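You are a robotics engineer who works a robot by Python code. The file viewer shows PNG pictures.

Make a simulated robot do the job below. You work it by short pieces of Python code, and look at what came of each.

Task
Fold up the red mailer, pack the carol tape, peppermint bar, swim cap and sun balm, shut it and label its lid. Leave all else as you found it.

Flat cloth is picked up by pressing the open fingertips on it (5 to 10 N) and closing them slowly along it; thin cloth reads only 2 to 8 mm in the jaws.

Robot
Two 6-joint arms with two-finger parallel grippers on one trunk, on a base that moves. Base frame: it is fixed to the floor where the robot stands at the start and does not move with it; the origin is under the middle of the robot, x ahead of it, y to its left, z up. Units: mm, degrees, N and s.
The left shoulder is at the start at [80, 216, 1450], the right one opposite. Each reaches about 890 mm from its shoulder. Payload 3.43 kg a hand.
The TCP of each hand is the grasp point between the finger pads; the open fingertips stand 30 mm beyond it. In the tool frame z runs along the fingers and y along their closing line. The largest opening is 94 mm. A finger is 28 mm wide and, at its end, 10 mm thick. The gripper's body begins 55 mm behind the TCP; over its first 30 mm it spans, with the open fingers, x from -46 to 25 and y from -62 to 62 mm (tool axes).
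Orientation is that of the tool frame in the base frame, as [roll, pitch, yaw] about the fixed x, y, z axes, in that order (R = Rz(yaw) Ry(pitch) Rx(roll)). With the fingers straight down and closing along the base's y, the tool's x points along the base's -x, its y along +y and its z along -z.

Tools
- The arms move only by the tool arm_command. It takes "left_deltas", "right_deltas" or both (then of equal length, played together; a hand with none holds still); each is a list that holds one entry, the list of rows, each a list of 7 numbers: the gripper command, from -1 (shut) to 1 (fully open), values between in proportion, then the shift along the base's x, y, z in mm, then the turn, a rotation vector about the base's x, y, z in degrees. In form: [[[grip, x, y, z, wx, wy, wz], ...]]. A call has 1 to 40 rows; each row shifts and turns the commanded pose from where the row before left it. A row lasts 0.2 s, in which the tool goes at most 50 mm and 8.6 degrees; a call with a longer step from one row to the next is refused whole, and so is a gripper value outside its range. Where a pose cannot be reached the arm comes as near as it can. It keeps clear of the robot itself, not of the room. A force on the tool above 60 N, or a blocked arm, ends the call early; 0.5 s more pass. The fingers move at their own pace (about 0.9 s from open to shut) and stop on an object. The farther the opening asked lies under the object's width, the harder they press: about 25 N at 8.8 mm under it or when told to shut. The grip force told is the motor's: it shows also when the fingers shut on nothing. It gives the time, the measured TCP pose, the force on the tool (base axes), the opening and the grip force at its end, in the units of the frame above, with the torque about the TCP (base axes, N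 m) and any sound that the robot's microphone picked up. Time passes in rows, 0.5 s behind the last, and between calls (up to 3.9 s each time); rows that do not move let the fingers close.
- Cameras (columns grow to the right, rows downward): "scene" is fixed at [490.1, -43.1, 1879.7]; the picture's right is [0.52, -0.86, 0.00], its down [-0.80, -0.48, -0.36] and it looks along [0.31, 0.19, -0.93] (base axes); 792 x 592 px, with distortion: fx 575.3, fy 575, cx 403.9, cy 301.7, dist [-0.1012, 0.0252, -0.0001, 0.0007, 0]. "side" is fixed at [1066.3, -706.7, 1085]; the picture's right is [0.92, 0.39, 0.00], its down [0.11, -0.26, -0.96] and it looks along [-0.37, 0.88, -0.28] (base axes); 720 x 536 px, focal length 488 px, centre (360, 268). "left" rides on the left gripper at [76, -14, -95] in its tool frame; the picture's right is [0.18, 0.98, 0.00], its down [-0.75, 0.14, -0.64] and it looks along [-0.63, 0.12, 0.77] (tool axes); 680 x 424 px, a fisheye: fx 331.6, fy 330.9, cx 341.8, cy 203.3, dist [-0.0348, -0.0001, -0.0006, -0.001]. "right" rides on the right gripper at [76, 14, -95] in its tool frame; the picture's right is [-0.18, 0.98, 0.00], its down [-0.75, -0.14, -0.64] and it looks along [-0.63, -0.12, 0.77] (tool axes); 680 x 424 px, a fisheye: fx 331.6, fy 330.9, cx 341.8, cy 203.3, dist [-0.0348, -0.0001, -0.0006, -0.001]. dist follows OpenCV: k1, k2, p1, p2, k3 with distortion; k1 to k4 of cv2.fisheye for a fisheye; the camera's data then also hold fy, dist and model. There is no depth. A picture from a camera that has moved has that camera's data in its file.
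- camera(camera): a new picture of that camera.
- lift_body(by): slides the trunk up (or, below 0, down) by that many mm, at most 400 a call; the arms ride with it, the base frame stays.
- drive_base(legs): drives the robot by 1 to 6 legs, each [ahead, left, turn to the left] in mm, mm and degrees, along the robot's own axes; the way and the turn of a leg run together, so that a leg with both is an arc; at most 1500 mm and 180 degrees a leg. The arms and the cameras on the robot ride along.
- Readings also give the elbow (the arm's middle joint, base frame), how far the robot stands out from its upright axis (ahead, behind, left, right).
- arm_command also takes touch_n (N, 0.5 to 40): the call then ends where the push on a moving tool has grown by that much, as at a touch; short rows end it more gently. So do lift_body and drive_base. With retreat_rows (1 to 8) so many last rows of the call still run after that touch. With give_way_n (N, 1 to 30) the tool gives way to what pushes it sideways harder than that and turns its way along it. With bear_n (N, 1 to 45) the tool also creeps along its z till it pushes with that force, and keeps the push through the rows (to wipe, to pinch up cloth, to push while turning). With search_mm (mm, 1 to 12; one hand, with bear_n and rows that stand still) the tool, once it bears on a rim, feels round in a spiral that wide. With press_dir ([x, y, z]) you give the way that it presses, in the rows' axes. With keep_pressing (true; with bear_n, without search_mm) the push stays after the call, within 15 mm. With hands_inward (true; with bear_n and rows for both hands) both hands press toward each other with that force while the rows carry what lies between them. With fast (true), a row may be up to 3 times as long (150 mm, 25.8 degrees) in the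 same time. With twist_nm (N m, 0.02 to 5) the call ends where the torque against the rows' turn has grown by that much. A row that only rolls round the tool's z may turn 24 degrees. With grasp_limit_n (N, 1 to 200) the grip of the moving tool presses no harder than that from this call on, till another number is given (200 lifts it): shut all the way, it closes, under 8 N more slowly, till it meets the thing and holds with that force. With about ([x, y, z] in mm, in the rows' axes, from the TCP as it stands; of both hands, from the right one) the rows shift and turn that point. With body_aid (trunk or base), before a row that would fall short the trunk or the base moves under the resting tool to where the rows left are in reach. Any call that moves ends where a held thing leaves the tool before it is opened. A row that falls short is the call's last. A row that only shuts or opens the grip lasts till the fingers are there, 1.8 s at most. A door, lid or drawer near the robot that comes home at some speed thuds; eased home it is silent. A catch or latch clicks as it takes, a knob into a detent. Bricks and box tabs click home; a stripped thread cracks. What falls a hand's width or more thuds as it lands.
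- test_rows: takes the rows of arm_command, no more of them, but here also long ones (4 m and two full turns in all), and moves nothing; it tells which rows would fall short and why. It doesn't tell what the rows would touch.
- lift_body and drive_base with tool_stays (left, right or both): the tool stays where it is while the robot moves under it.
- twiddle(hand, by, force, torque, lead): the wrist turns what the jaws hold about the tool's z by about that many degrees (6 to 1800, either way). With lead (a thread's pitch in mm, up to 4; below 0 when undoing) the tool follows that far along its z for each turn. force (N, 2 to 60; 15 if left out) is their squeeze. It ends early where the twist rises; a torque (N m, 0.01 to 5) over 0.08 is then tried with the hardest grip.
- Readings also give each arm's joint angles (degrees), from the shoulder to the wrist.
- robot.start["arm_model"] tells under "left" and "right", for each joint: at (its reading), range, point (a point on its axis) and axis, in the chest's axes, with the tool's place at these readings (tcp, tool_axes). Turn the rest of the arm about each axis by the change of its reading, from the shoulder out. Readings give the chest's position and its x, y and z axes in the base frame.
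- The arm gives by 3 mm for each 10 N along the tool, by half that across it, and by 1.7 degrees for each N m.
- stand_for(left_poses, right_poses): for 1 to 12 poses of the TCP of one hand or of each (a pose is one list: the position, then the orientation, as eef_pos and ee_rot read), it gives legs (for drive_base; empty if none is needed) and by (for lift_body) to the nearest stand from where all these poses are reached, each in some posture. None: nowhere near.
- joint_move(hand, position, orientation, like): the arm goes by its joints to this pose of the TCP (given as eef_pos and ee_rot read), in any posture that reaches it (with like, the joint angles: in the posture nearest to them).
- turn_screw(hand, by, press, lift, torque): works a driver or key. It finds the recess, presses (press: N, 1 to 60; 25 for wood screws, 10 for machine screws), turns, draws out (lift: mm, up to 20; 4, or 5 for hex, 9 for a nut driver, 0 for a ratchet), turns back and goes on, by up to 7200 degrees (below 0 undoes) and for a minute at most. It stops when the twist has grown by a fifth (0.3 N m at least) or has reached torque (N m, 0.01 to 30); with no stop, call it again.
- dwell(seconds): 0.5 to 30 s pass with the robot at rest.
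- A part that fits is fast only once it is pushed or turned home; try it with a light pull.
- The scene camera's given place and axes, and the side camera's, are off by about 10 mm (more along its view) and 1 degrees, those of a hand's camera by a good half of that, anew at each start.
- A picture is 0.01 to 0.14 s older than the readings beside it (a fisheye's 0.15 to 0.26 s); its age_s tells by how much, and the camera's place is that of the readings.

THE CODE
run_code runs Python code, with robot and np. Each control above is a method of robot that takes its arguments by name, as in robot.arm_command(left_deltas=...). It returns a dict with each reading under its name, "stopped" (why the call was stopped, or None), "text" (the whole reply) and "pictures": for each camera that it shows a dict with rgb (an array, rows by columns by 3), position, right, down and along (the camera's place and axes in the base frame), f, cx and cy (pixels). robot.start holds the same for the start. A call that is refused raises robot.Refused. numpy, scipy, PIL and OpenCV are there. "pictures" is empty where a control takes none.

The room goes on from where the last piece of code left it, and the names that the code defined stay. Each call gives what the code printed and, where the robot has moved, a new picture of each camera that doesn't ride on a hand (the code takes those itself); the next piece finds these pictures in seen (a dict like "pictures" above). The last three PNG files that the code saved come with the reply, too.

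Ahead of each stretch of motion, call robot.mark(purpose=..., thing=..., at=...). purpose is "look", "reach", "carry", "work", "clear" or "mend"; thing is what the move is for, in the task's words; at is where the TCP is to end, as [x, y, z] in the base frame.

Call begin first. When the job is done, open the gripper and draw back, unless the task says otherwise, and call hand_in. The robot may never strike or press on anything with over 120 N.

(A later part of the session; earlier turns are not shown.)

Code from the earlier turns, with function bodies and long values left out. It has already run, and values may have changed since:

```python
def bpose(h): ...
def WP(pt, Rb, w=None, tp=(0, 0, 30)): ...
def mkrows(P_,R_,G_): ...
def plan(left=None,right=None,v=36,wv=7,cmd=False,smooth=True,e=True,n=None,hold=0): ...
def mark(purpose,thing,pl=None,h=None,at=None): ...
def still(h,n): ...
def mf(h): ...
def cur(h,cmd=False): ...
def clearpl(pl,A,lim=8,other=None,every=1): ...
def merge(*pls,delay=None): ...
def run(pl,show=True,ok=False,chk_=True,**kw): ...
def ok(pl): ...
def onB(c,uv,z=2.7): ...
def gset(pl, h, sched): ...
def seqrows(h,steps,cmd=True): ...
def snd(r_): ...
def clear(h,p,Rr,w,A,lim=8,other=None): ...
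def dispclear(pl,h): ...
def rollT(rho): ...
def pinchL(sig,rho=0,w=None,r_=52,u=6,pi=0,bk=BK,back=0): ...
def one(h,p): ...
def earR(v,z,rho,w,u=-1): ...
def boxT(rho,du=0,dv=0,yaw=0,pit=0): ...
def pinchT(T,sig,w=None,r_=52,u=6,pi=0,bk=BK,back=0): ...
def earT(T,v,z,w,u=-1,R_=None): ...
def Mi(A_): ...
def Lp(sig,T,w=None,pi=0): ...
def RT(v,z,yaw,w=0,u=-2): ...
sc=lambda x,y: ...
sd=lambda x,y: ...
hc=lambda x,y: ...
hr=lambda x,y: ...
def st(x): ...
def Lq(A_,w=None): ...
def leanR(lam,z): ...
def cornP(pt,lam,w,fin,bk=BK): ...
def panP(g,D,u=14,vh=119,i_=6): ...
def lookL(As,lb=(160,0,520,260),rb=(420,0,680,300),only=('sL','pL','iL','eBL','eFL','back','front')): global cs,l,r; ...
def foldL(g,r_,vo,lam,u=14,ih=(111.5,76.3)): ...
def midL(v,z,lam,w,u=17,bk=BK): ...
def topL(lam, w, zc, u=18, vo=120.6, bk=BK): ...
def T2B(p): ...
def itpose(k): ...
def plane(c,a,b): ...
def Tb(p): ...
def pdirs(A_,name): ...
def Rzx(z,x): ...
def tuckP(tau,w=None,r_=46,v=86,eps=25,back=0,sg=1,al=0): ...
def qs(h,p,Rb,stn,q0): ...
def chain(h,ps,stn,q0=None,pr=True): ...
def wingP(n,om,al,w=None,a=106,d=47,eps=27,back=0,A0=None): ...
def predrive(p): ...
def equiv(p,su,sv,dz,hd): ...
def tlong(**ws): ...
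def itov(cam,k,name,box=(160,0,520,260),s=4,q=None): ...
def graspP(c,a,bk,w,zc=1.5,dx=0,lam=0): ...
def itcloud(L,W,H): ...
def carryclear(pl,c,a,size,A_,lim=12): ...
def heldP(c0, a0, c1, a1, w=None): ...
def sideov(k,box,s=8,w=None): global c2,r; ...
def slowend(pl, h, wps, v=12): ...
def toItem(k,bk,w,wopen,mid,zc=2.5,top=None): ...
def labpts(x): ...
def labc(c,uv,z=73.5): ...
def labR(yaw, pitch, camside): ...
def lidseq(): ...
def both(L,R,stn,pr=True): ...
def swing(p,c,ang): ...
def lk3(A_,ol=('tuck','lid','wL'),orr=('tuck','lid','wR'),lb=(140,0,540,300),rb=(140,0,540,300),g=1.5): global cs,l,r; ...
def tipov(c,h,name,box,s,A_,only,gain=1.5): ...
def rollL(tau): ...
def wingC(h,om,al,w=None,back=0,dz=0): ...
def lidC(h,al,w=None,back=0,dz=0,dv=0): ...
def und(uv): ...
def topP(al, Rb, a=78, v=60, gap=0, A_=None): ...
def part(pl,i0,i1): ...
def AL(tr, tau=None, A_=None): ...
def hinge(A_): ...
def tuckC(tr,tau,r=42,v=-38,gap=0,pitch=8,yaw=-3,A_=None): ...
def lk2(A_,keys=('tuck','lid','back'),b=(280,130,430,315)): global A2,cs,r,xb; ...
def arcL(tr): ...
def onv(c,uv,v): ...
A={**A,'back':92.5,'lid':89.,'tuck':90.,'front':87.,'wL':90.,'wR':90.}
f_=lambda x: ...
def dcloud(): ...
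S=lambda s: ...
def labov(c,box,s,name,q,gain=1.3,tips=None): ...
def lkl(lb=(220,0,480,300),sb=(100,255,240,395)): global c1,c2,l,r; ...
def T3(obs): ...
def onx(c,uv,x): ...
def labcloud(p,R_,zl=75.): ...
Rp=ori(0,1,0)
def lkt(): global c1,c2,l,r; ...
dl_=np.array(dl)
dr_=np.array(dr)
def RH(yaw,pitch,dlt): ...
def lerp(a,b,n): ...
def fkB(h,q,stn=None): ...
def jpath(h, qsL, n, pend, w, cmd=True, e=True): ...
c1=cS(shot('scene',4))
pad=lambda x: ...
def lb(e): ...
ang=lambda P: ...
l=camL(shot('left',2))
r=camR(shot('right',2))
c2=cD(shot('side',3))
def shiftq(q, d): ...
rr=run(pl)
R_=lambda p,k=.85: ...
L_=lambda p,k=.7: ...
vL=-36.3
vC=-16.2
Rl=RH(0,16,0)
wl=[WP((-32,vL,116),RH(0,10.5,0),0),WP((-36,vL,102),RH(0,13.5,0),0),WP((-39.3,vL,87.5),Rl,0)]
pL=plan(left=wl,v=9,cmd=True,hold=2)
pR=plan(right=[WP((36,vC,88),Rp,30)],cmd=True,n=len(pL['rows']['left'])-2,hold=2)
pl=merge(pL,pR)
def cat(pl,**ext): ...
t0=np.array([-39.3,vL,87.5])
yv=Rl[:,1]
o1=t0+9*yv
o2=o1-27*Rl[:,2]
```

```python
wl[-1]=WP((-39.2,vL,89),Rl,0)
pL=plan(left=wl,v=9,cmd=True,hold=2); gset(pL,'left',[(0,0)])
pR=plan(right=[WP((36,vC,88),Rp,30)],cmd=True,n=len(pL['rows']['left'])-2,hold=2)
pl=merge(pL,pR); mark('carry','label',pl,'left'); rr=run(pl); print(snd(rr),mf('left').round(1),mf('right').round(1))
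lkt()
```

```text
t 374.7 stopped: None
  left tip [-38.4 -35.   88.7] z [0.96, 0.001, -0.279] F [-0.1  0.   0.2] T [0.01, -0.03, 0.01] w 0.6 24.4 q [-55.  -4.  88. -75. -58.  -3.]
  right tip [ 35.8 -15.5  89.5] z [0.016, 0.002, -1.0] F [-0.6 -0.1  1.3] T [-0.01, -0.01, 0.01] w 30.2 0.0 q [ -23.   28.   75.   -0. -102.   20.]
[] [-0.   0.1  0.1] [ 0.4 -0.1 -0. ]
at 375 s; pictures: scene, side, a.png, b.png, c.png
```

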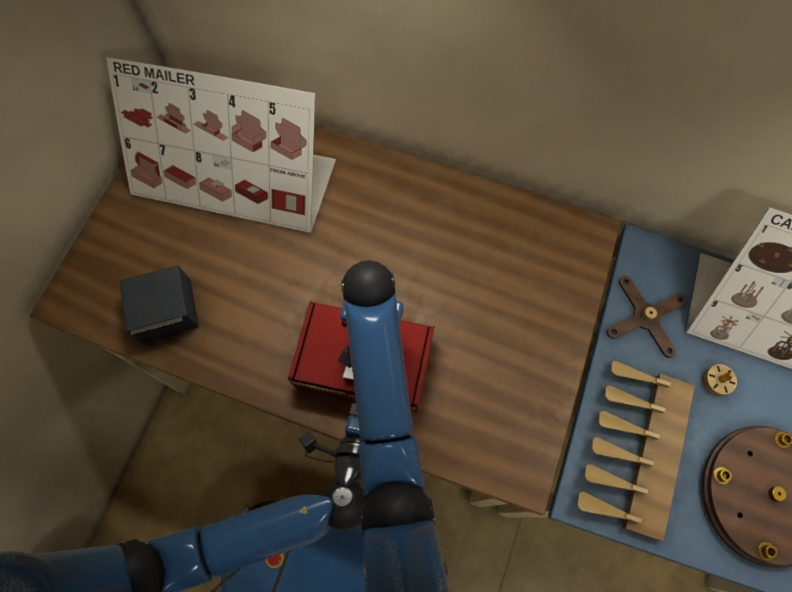

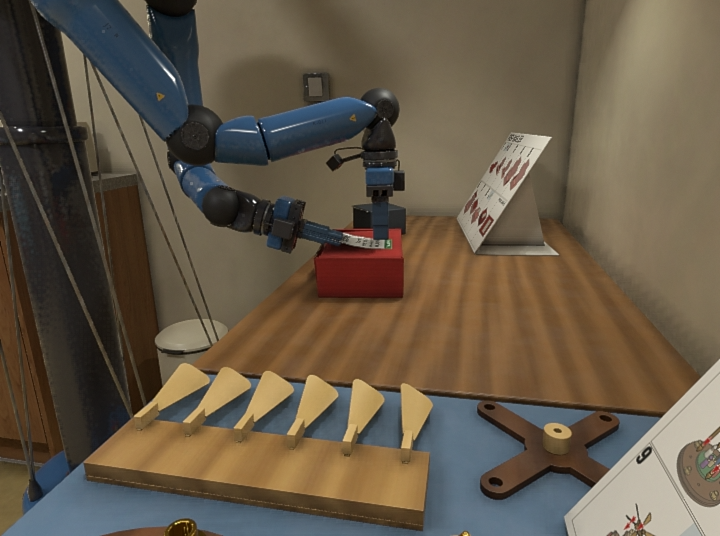

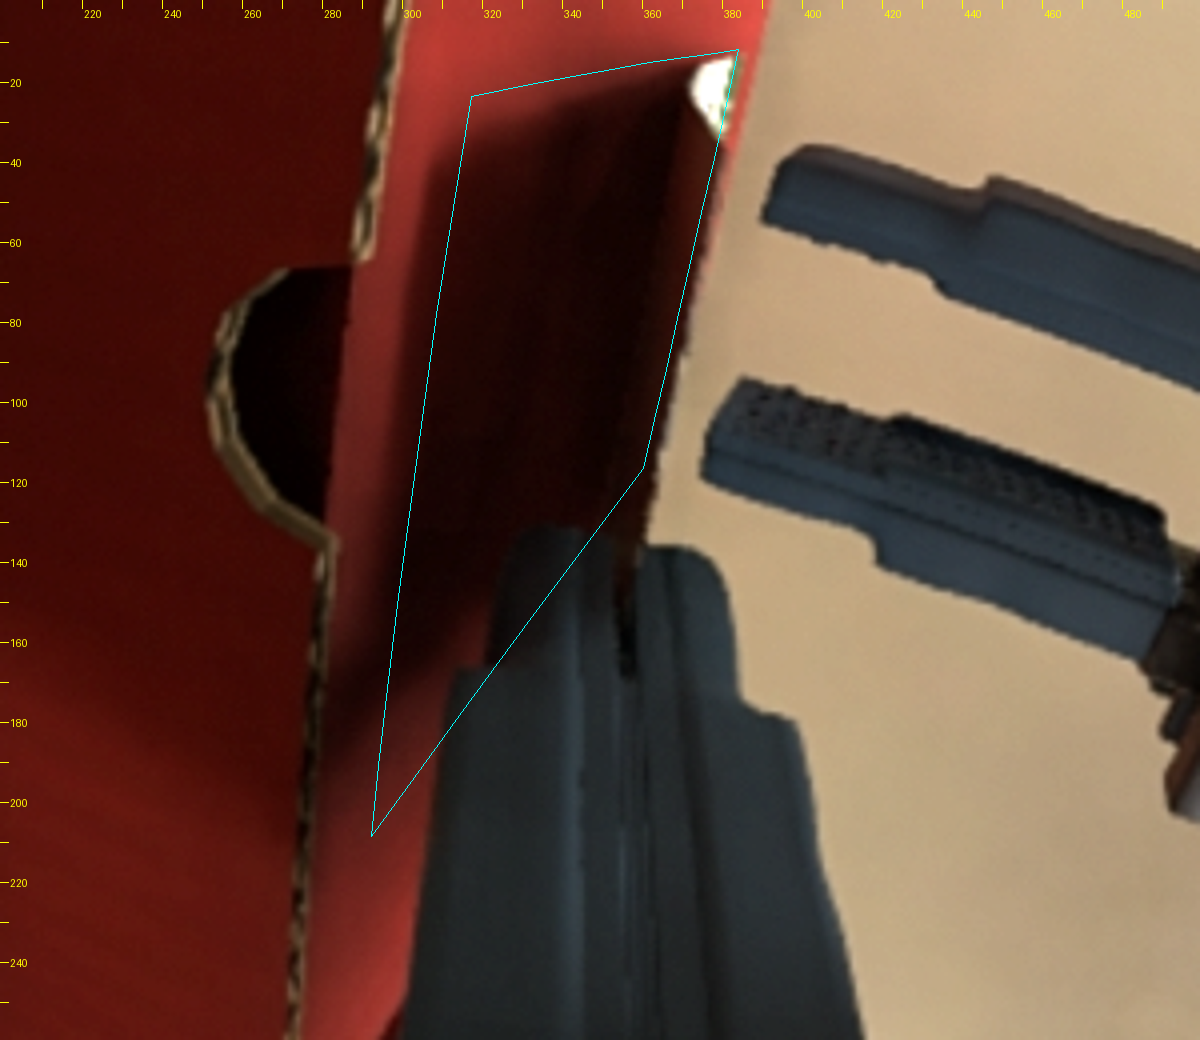

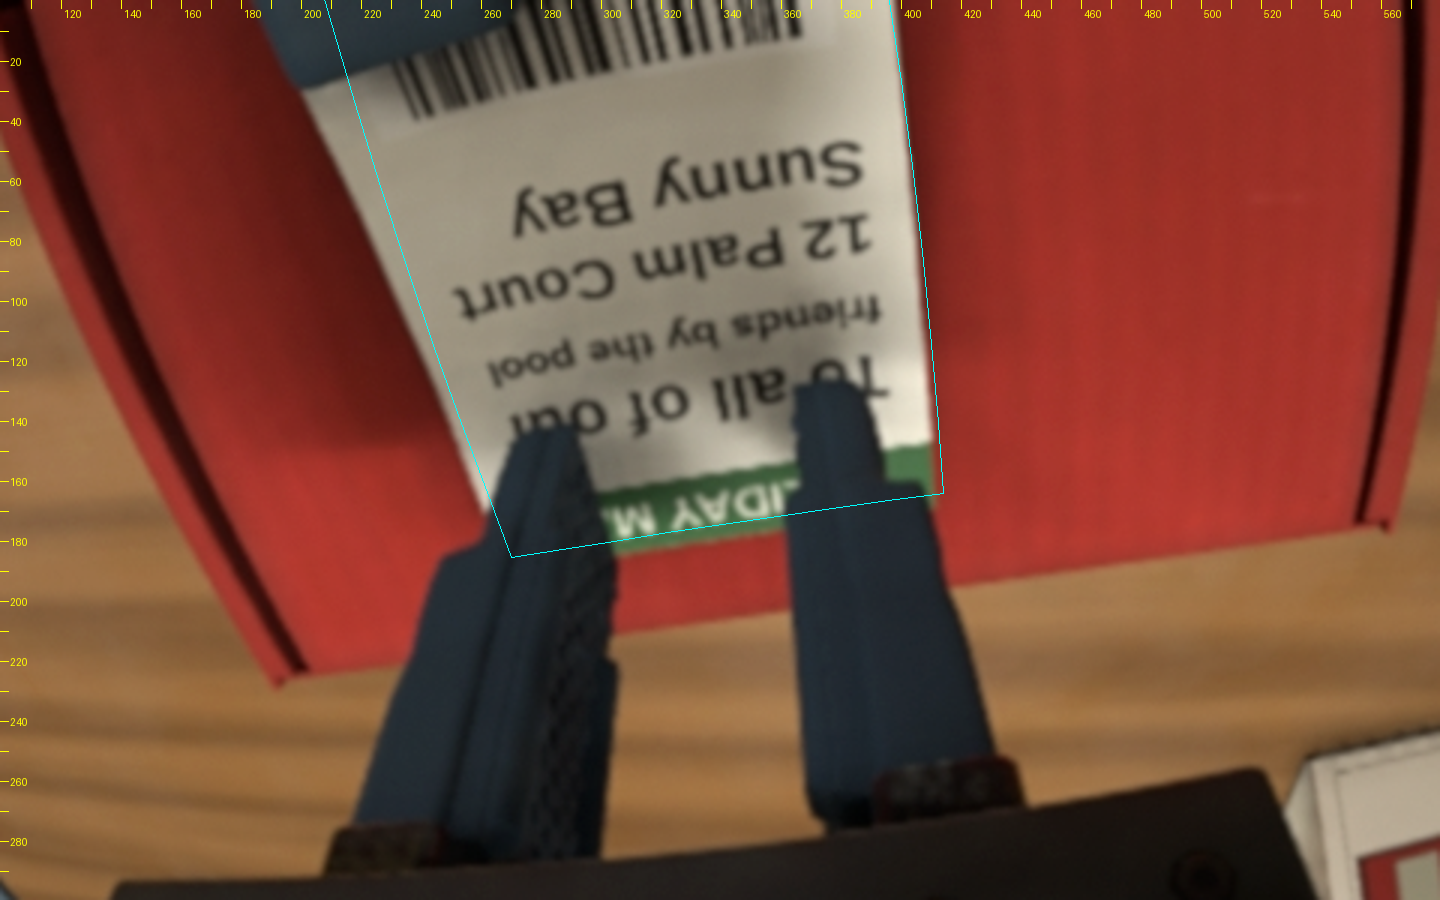

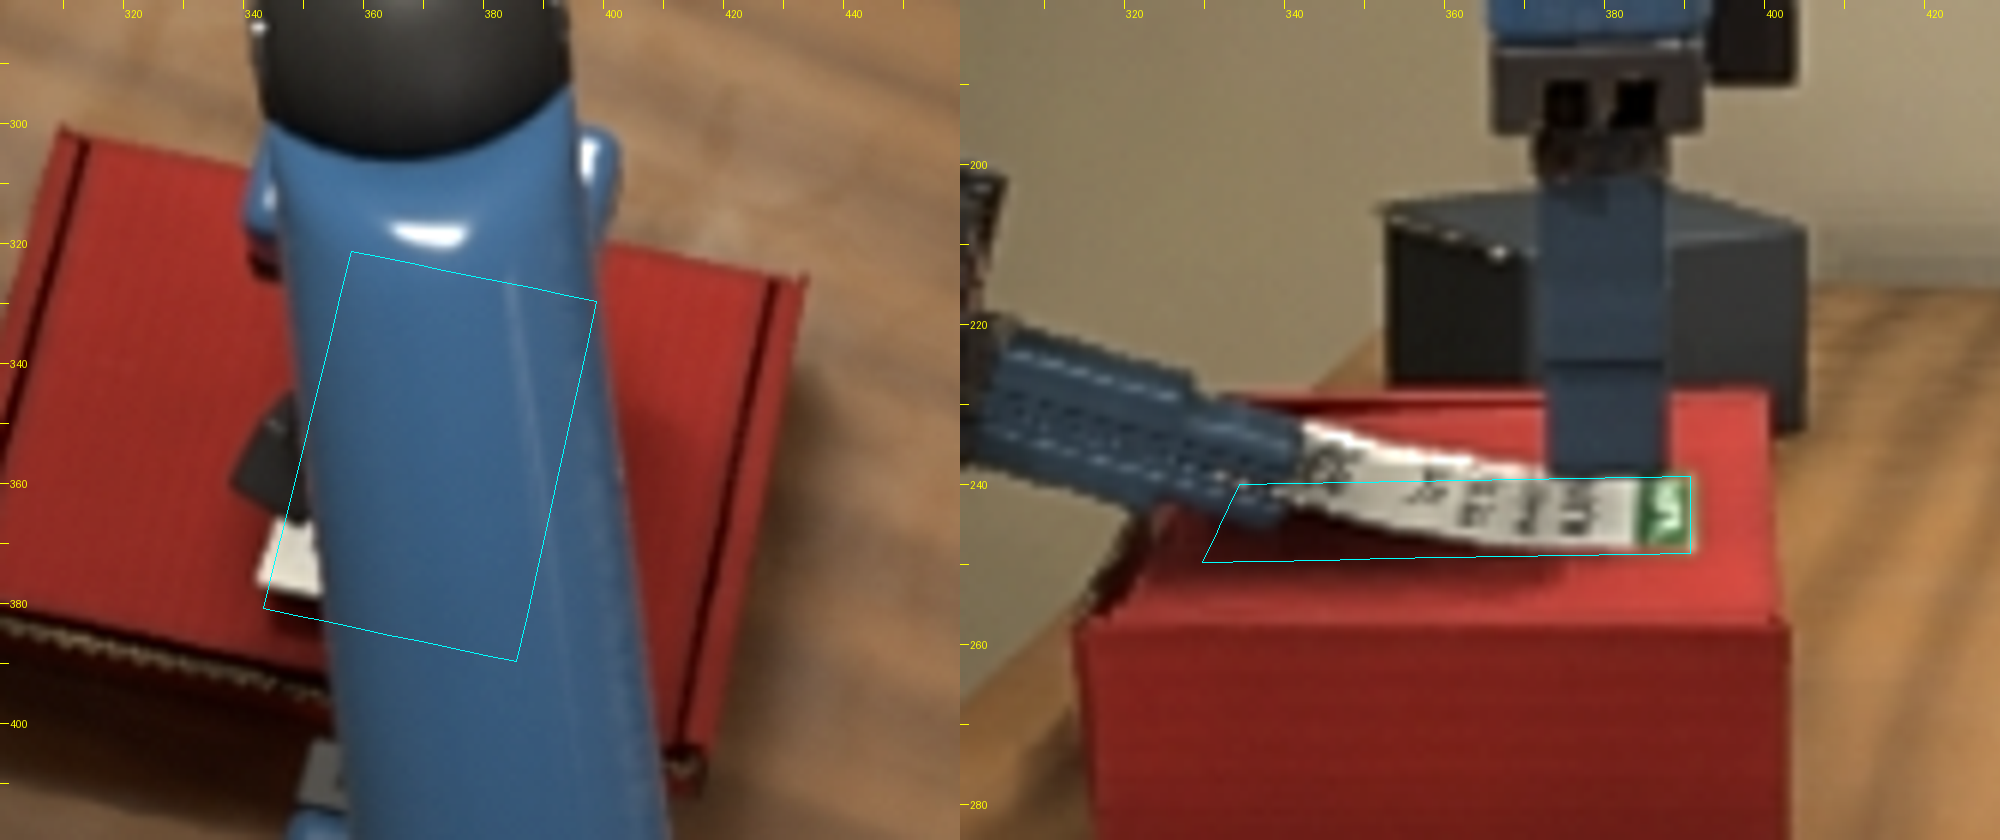

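```python
pt=WP((36,vC,70.8),Rp,30)
pl=seqrows('right',[(WP((36,vC,78),Rp,30),2),(pt,3),(pt,4)])
pl['rows']['left']=still('left',len(pl['rows']['right']))
mark('work','label',pl,'right'); rr=run(pl,touch_n=14); print(snd(rr),mf('left').round(1),mf('right').round(1))
```

```text
t 376.7 stopped: None
  left tip [-38.  -35.1  89. ] z [0.961, 0.001, -0.277] F [ 3.8  0.5 -1.2] T [0.0, 0.01, -0.01] w 0.6 25.5 q [-55.  -4.  88. -75. -58.  -3.]
  right tip [ 37.  -14.8  76.1] z [0.017, -0.0, -1.0] F [-1.9 -2.   8.9] T [-0.05, -0.03, -0.02] w 30.2 0.3 q [ -23.   28.   73.   -0. -100.   20.]
[] [ 2.9 -0.  -0.9] [-2.8 -1.1  8.9]
at 377 s; pictures: scene, side
```

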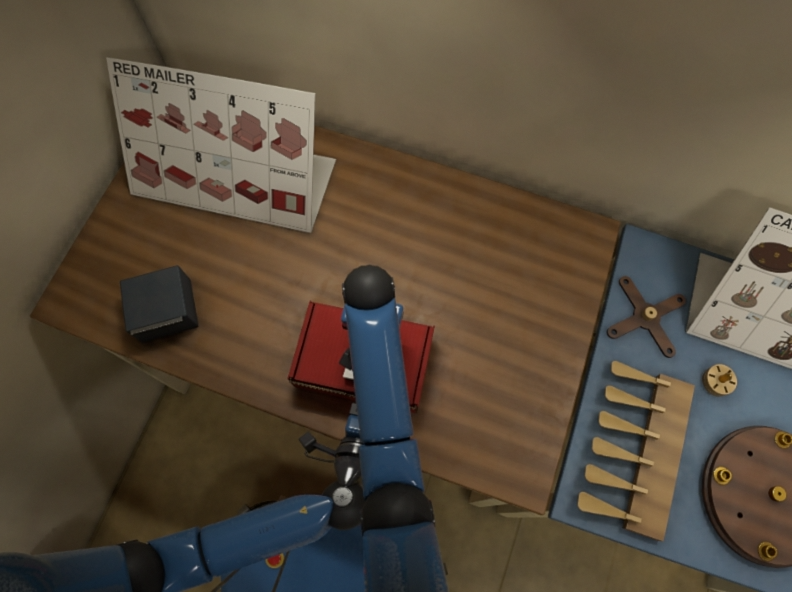

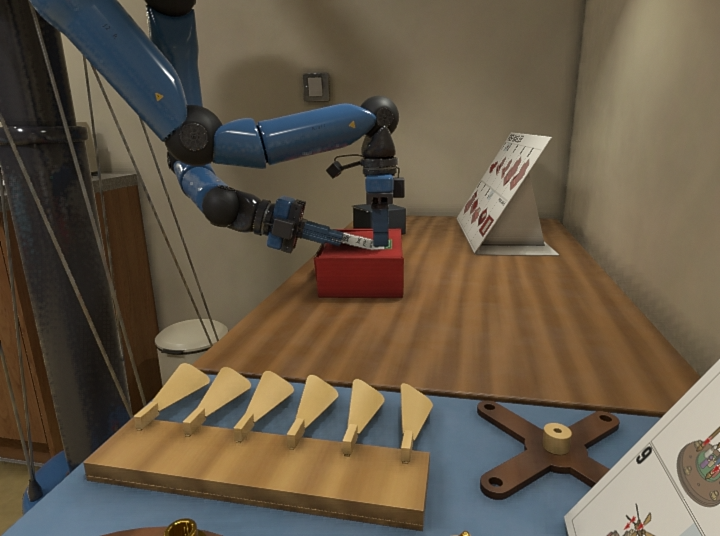

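```python
p0,R0=cur('left',True); yv=R0[:,1]; zv=R0[:,2]
pl=seqrows('left',[((p0,R0,5),1),((p0+3.5*yv,R0,12),1),((p0+7*yv,R0,19),1),((p0+7.5*yv-3*zv,R0,19),1),((p0+7.5*yv-28*zv,R0,19),4)])
mark('clear','label',pl,'left'); rr=run(pl,touch_n=6); print(snd(rr))
lkt()
```

```text
t 379.8 stopped: None
  left tip [-61.9 -36.9 103.6] z [0.96, -0.0, -0.279] F [-0.6  0.5 -0.3] T [0.02, -0.02, 0.0] w 18.6 0.1 q [-59.  -6.  93. -73. -62.  -5.]
  right tip [ 37.1 -14.8  76.1] z [0.019, -0.0, -1.0] F [-1.8  0.   8.2] T [-0.04, -0.06, -0.01] w 30.2 0.1 q [ -23.   28.   73.   -0. -100.   20.]
[]
at 380 s; pictures: scene, side, a.png, b.png, c.png
```

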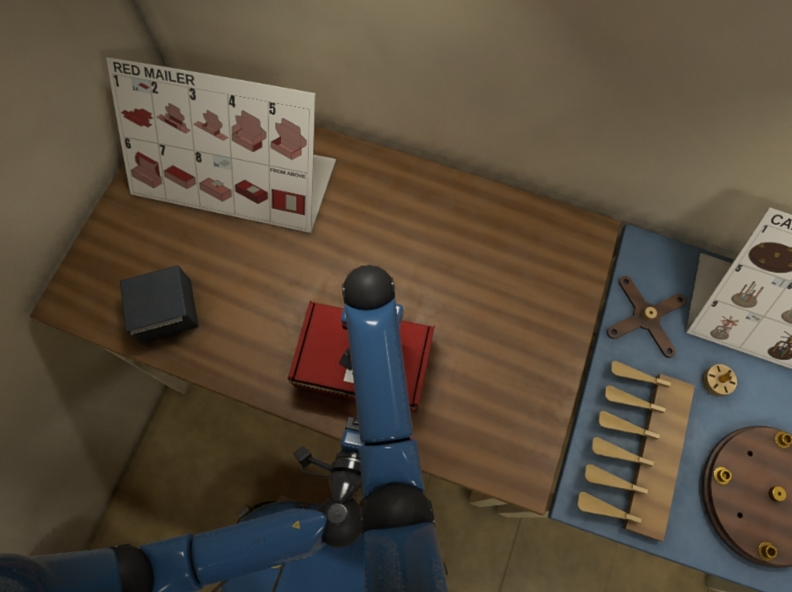

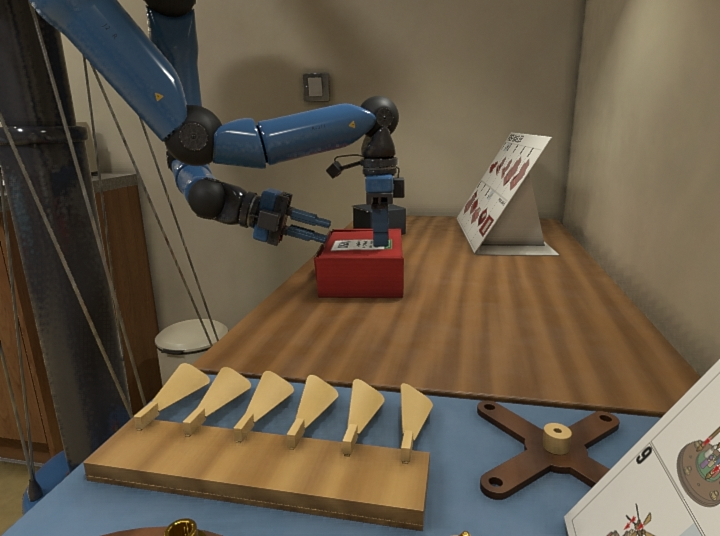

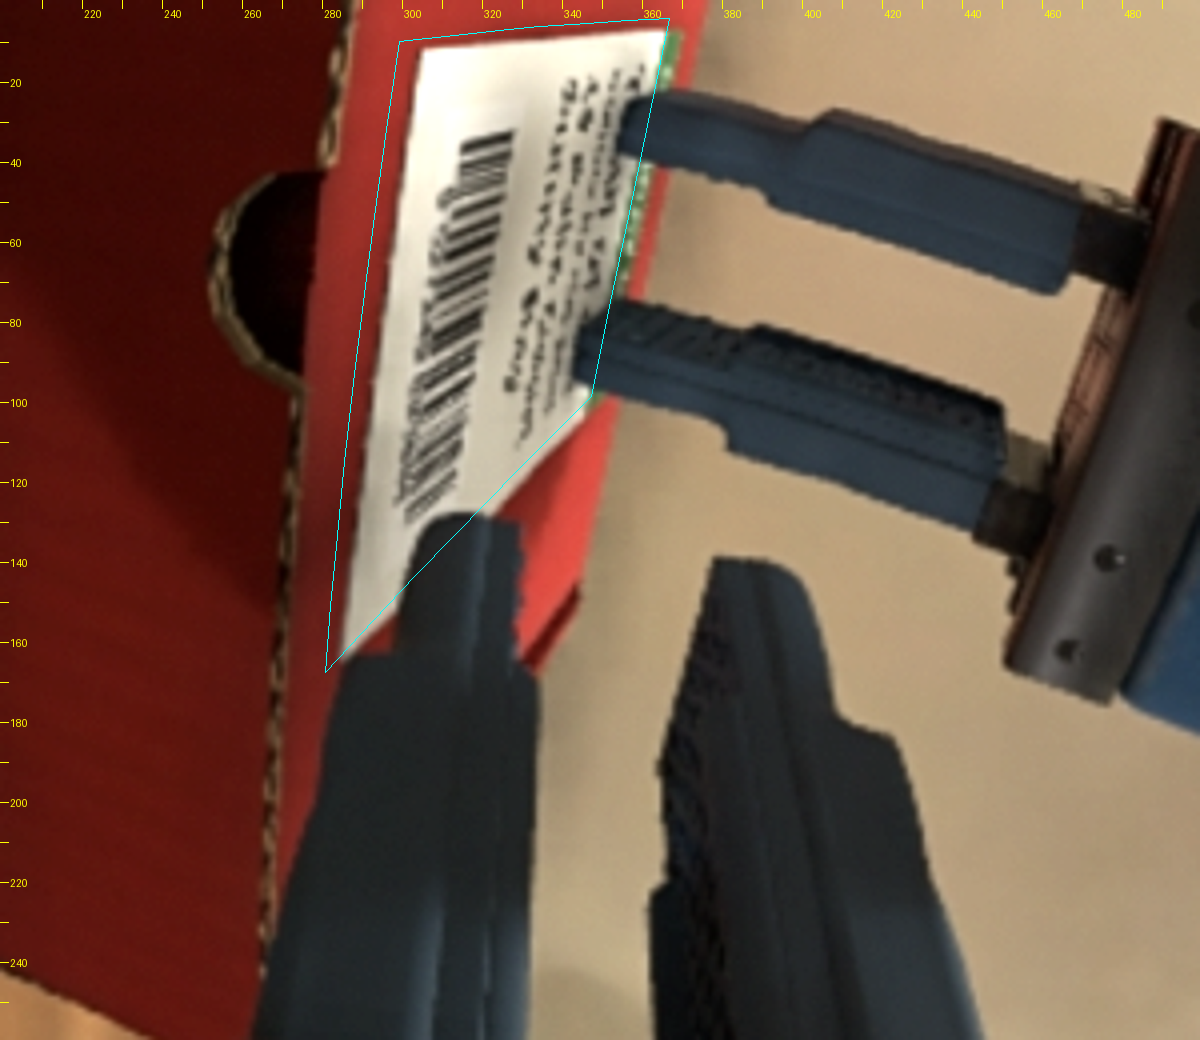

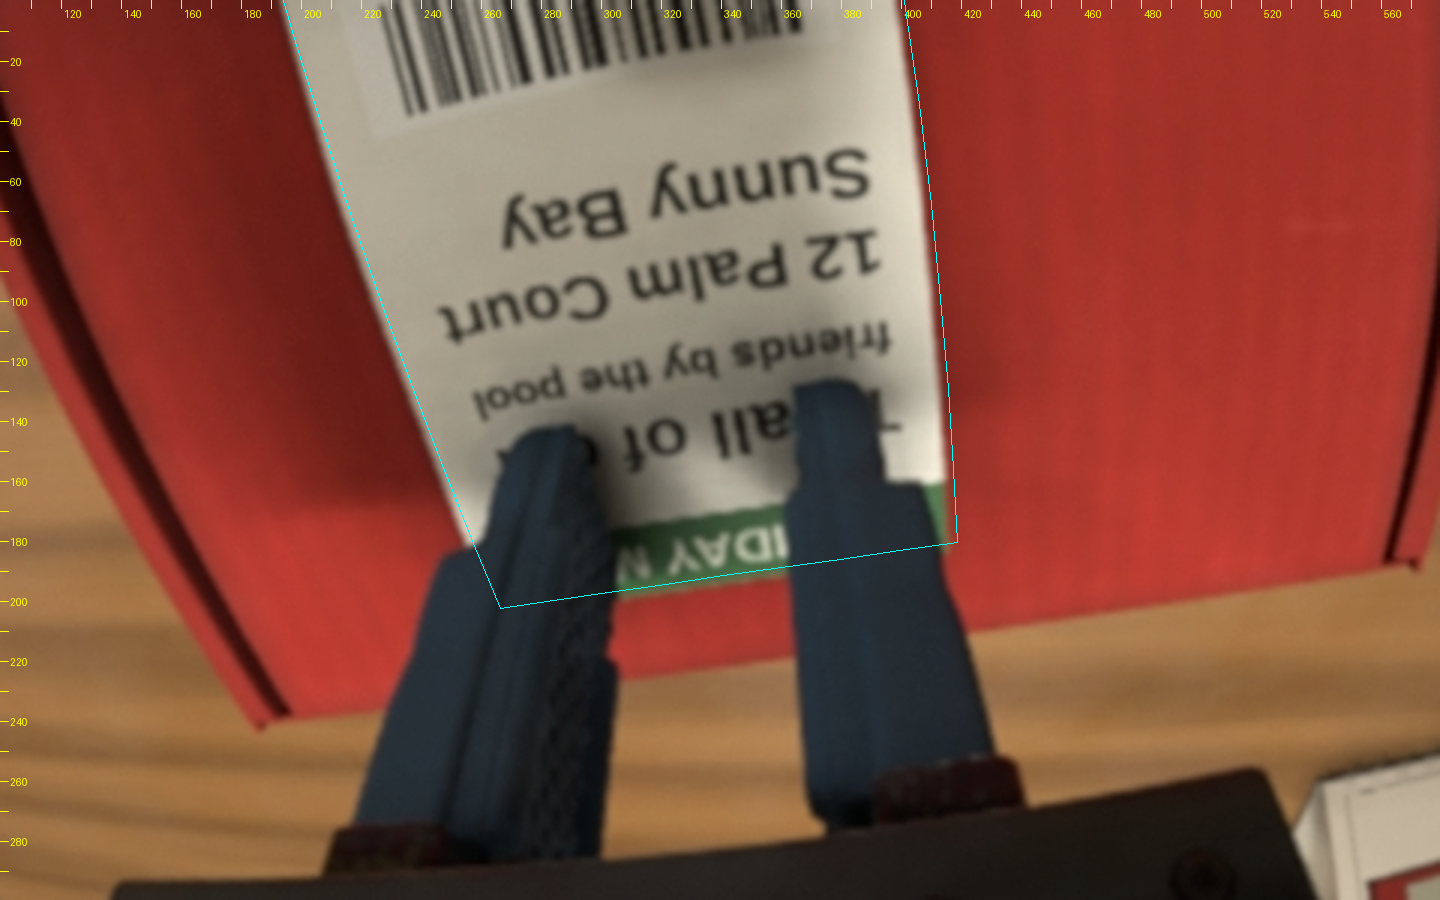

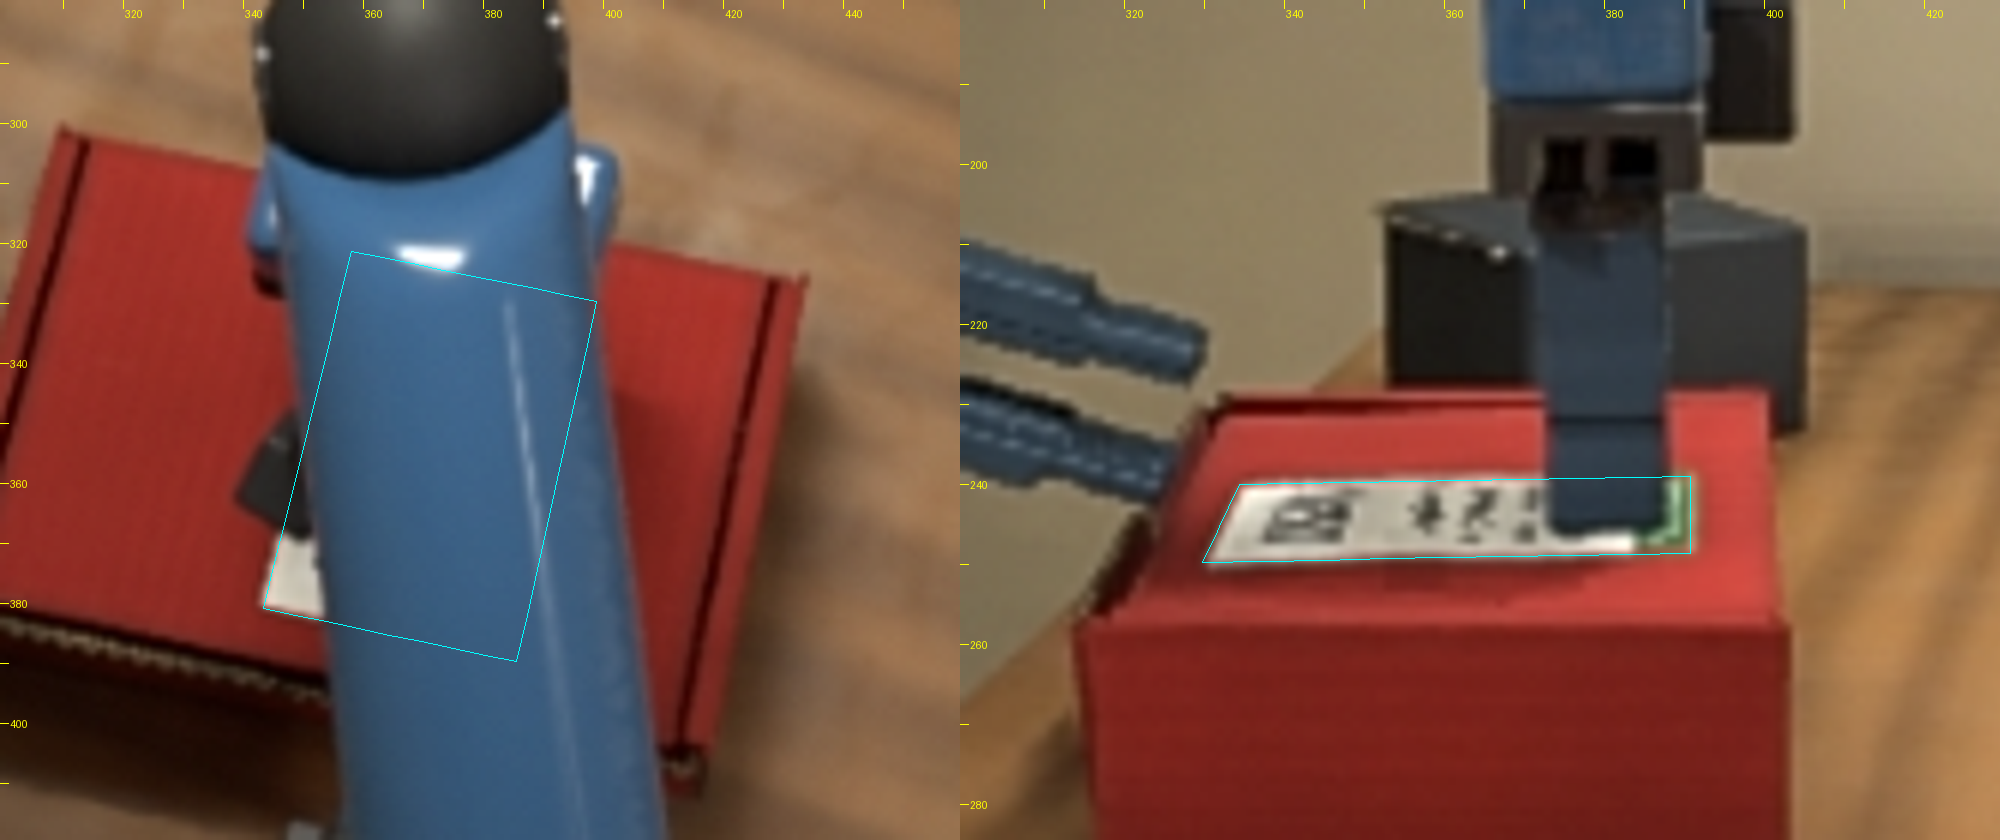

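```python
Re=RH(0,20,0)
pL=plan(left=[WP((-74,25,120),Rl,19),WP((-112,160,155),Re,80)],v=36,cmd=True); n=len(pL['rows']['left']); gset(pL,'left',[(0,19),(n-4,80)])
def dab(u0,u1,z1,hold=4):
    return seqrows('right',[(WP((u0,vC,79),Rp,30),1),(WP((u0+.15*(u1-u0),vC,86),Rp,30),1),(WP((u0+.85*(u1-u0),vC,86),Rp,30),2 if abs(u1-u0)>50 else 1),(WP((u1,vC,80),Rp,30),1),(WP((u1,vC,74.5),Rp,30),1),(WP((u1,vC,z1),Rp,30),3),(WP((u1,vC,z1),Rp,30),hold)])
pR=dab(36,-1.5,68.5)
pl=merge(pL,pR,delay={'right':1}); print({h:len(x) for h,x in pl['rows'].items()})
clearpl(dict(sm={'left':pl['sm']['left']}),A,10); clearpl(pl,None,25); print(ok(pl))
mark('work','label',pl,'right'); rr=run(pl); print(snd(rr),mf('left').round(1),mf('right').round(1))
```

```text
{'left': 13, 'right': 13}
True
t 382.5 stopped: None
  left tip [-111.9  159.8  155.7] z [0.938, 0.003, -0.347] F [0.4 1.  0.1] T [0.05, -0.01, -0.01] w 80.3 0.0 q [-35. -36. 126. -59. -43. -24.]
  right tip [ -0.7 -15.1  75.5] z [0.023, 0.002, -1.0] F [-2.3 -1.4  9.8] T [-0.06, -0.11, -0.04] w 30.1 0.0 q [ -24.   22.   82.   -0. -103.   21.]
[] [ 0.1 -0.  -0.1] [-2.  -1.4 10.3]
at 383 s; pictures: scene, side
```

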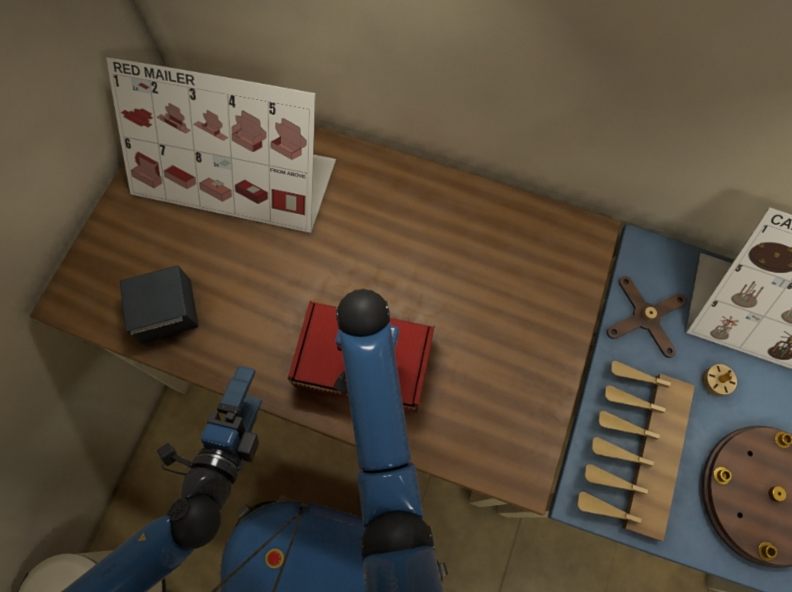

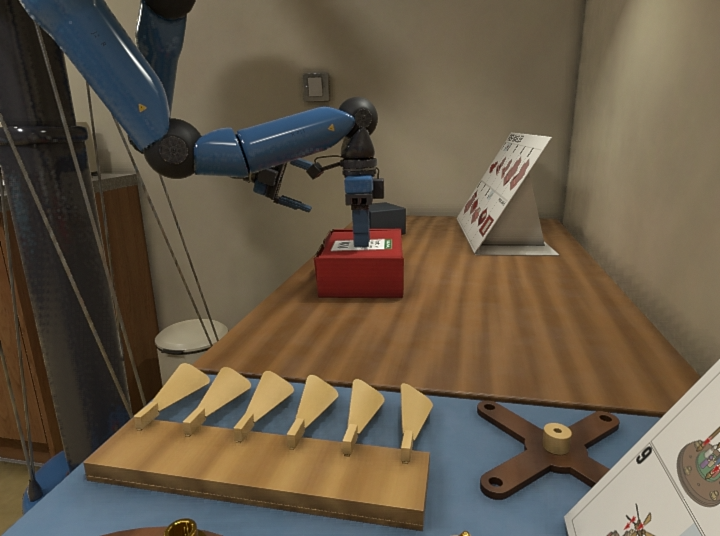

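```python
pl=dab(-1.5,-40,66.8); pl['rows']['left']=still('left',len(pl['rows']['right']))
mark('work','label',pl,'right'); rr=run(pl); print(snd(rr),mf('right').round(1))
lkt()
```

```text
t 385.0 stopped: None
  left tip [-112.1  160.1  155.8] z [0.938, 0.003, -0.347] F [0.4 0.9 0.2] T [-0.02, 0.04, 0.02] w 80.3 0.0 q [-35. -36. 126. -59. -43. -24.]
  right tip [-38.9 -14.2  72.8] z [0.024, 0.004, -1.0] F [-2.7 -0.6 13.5] T [-0.05, -0.11, 0.0] w 30.3 0.1 q [ -26.   16.   91.   -0. -106.   23.]
[] [-2.8  0.8 13. ]
at 385 s; pictures: scene, side, a.png, b.png, c.png
```

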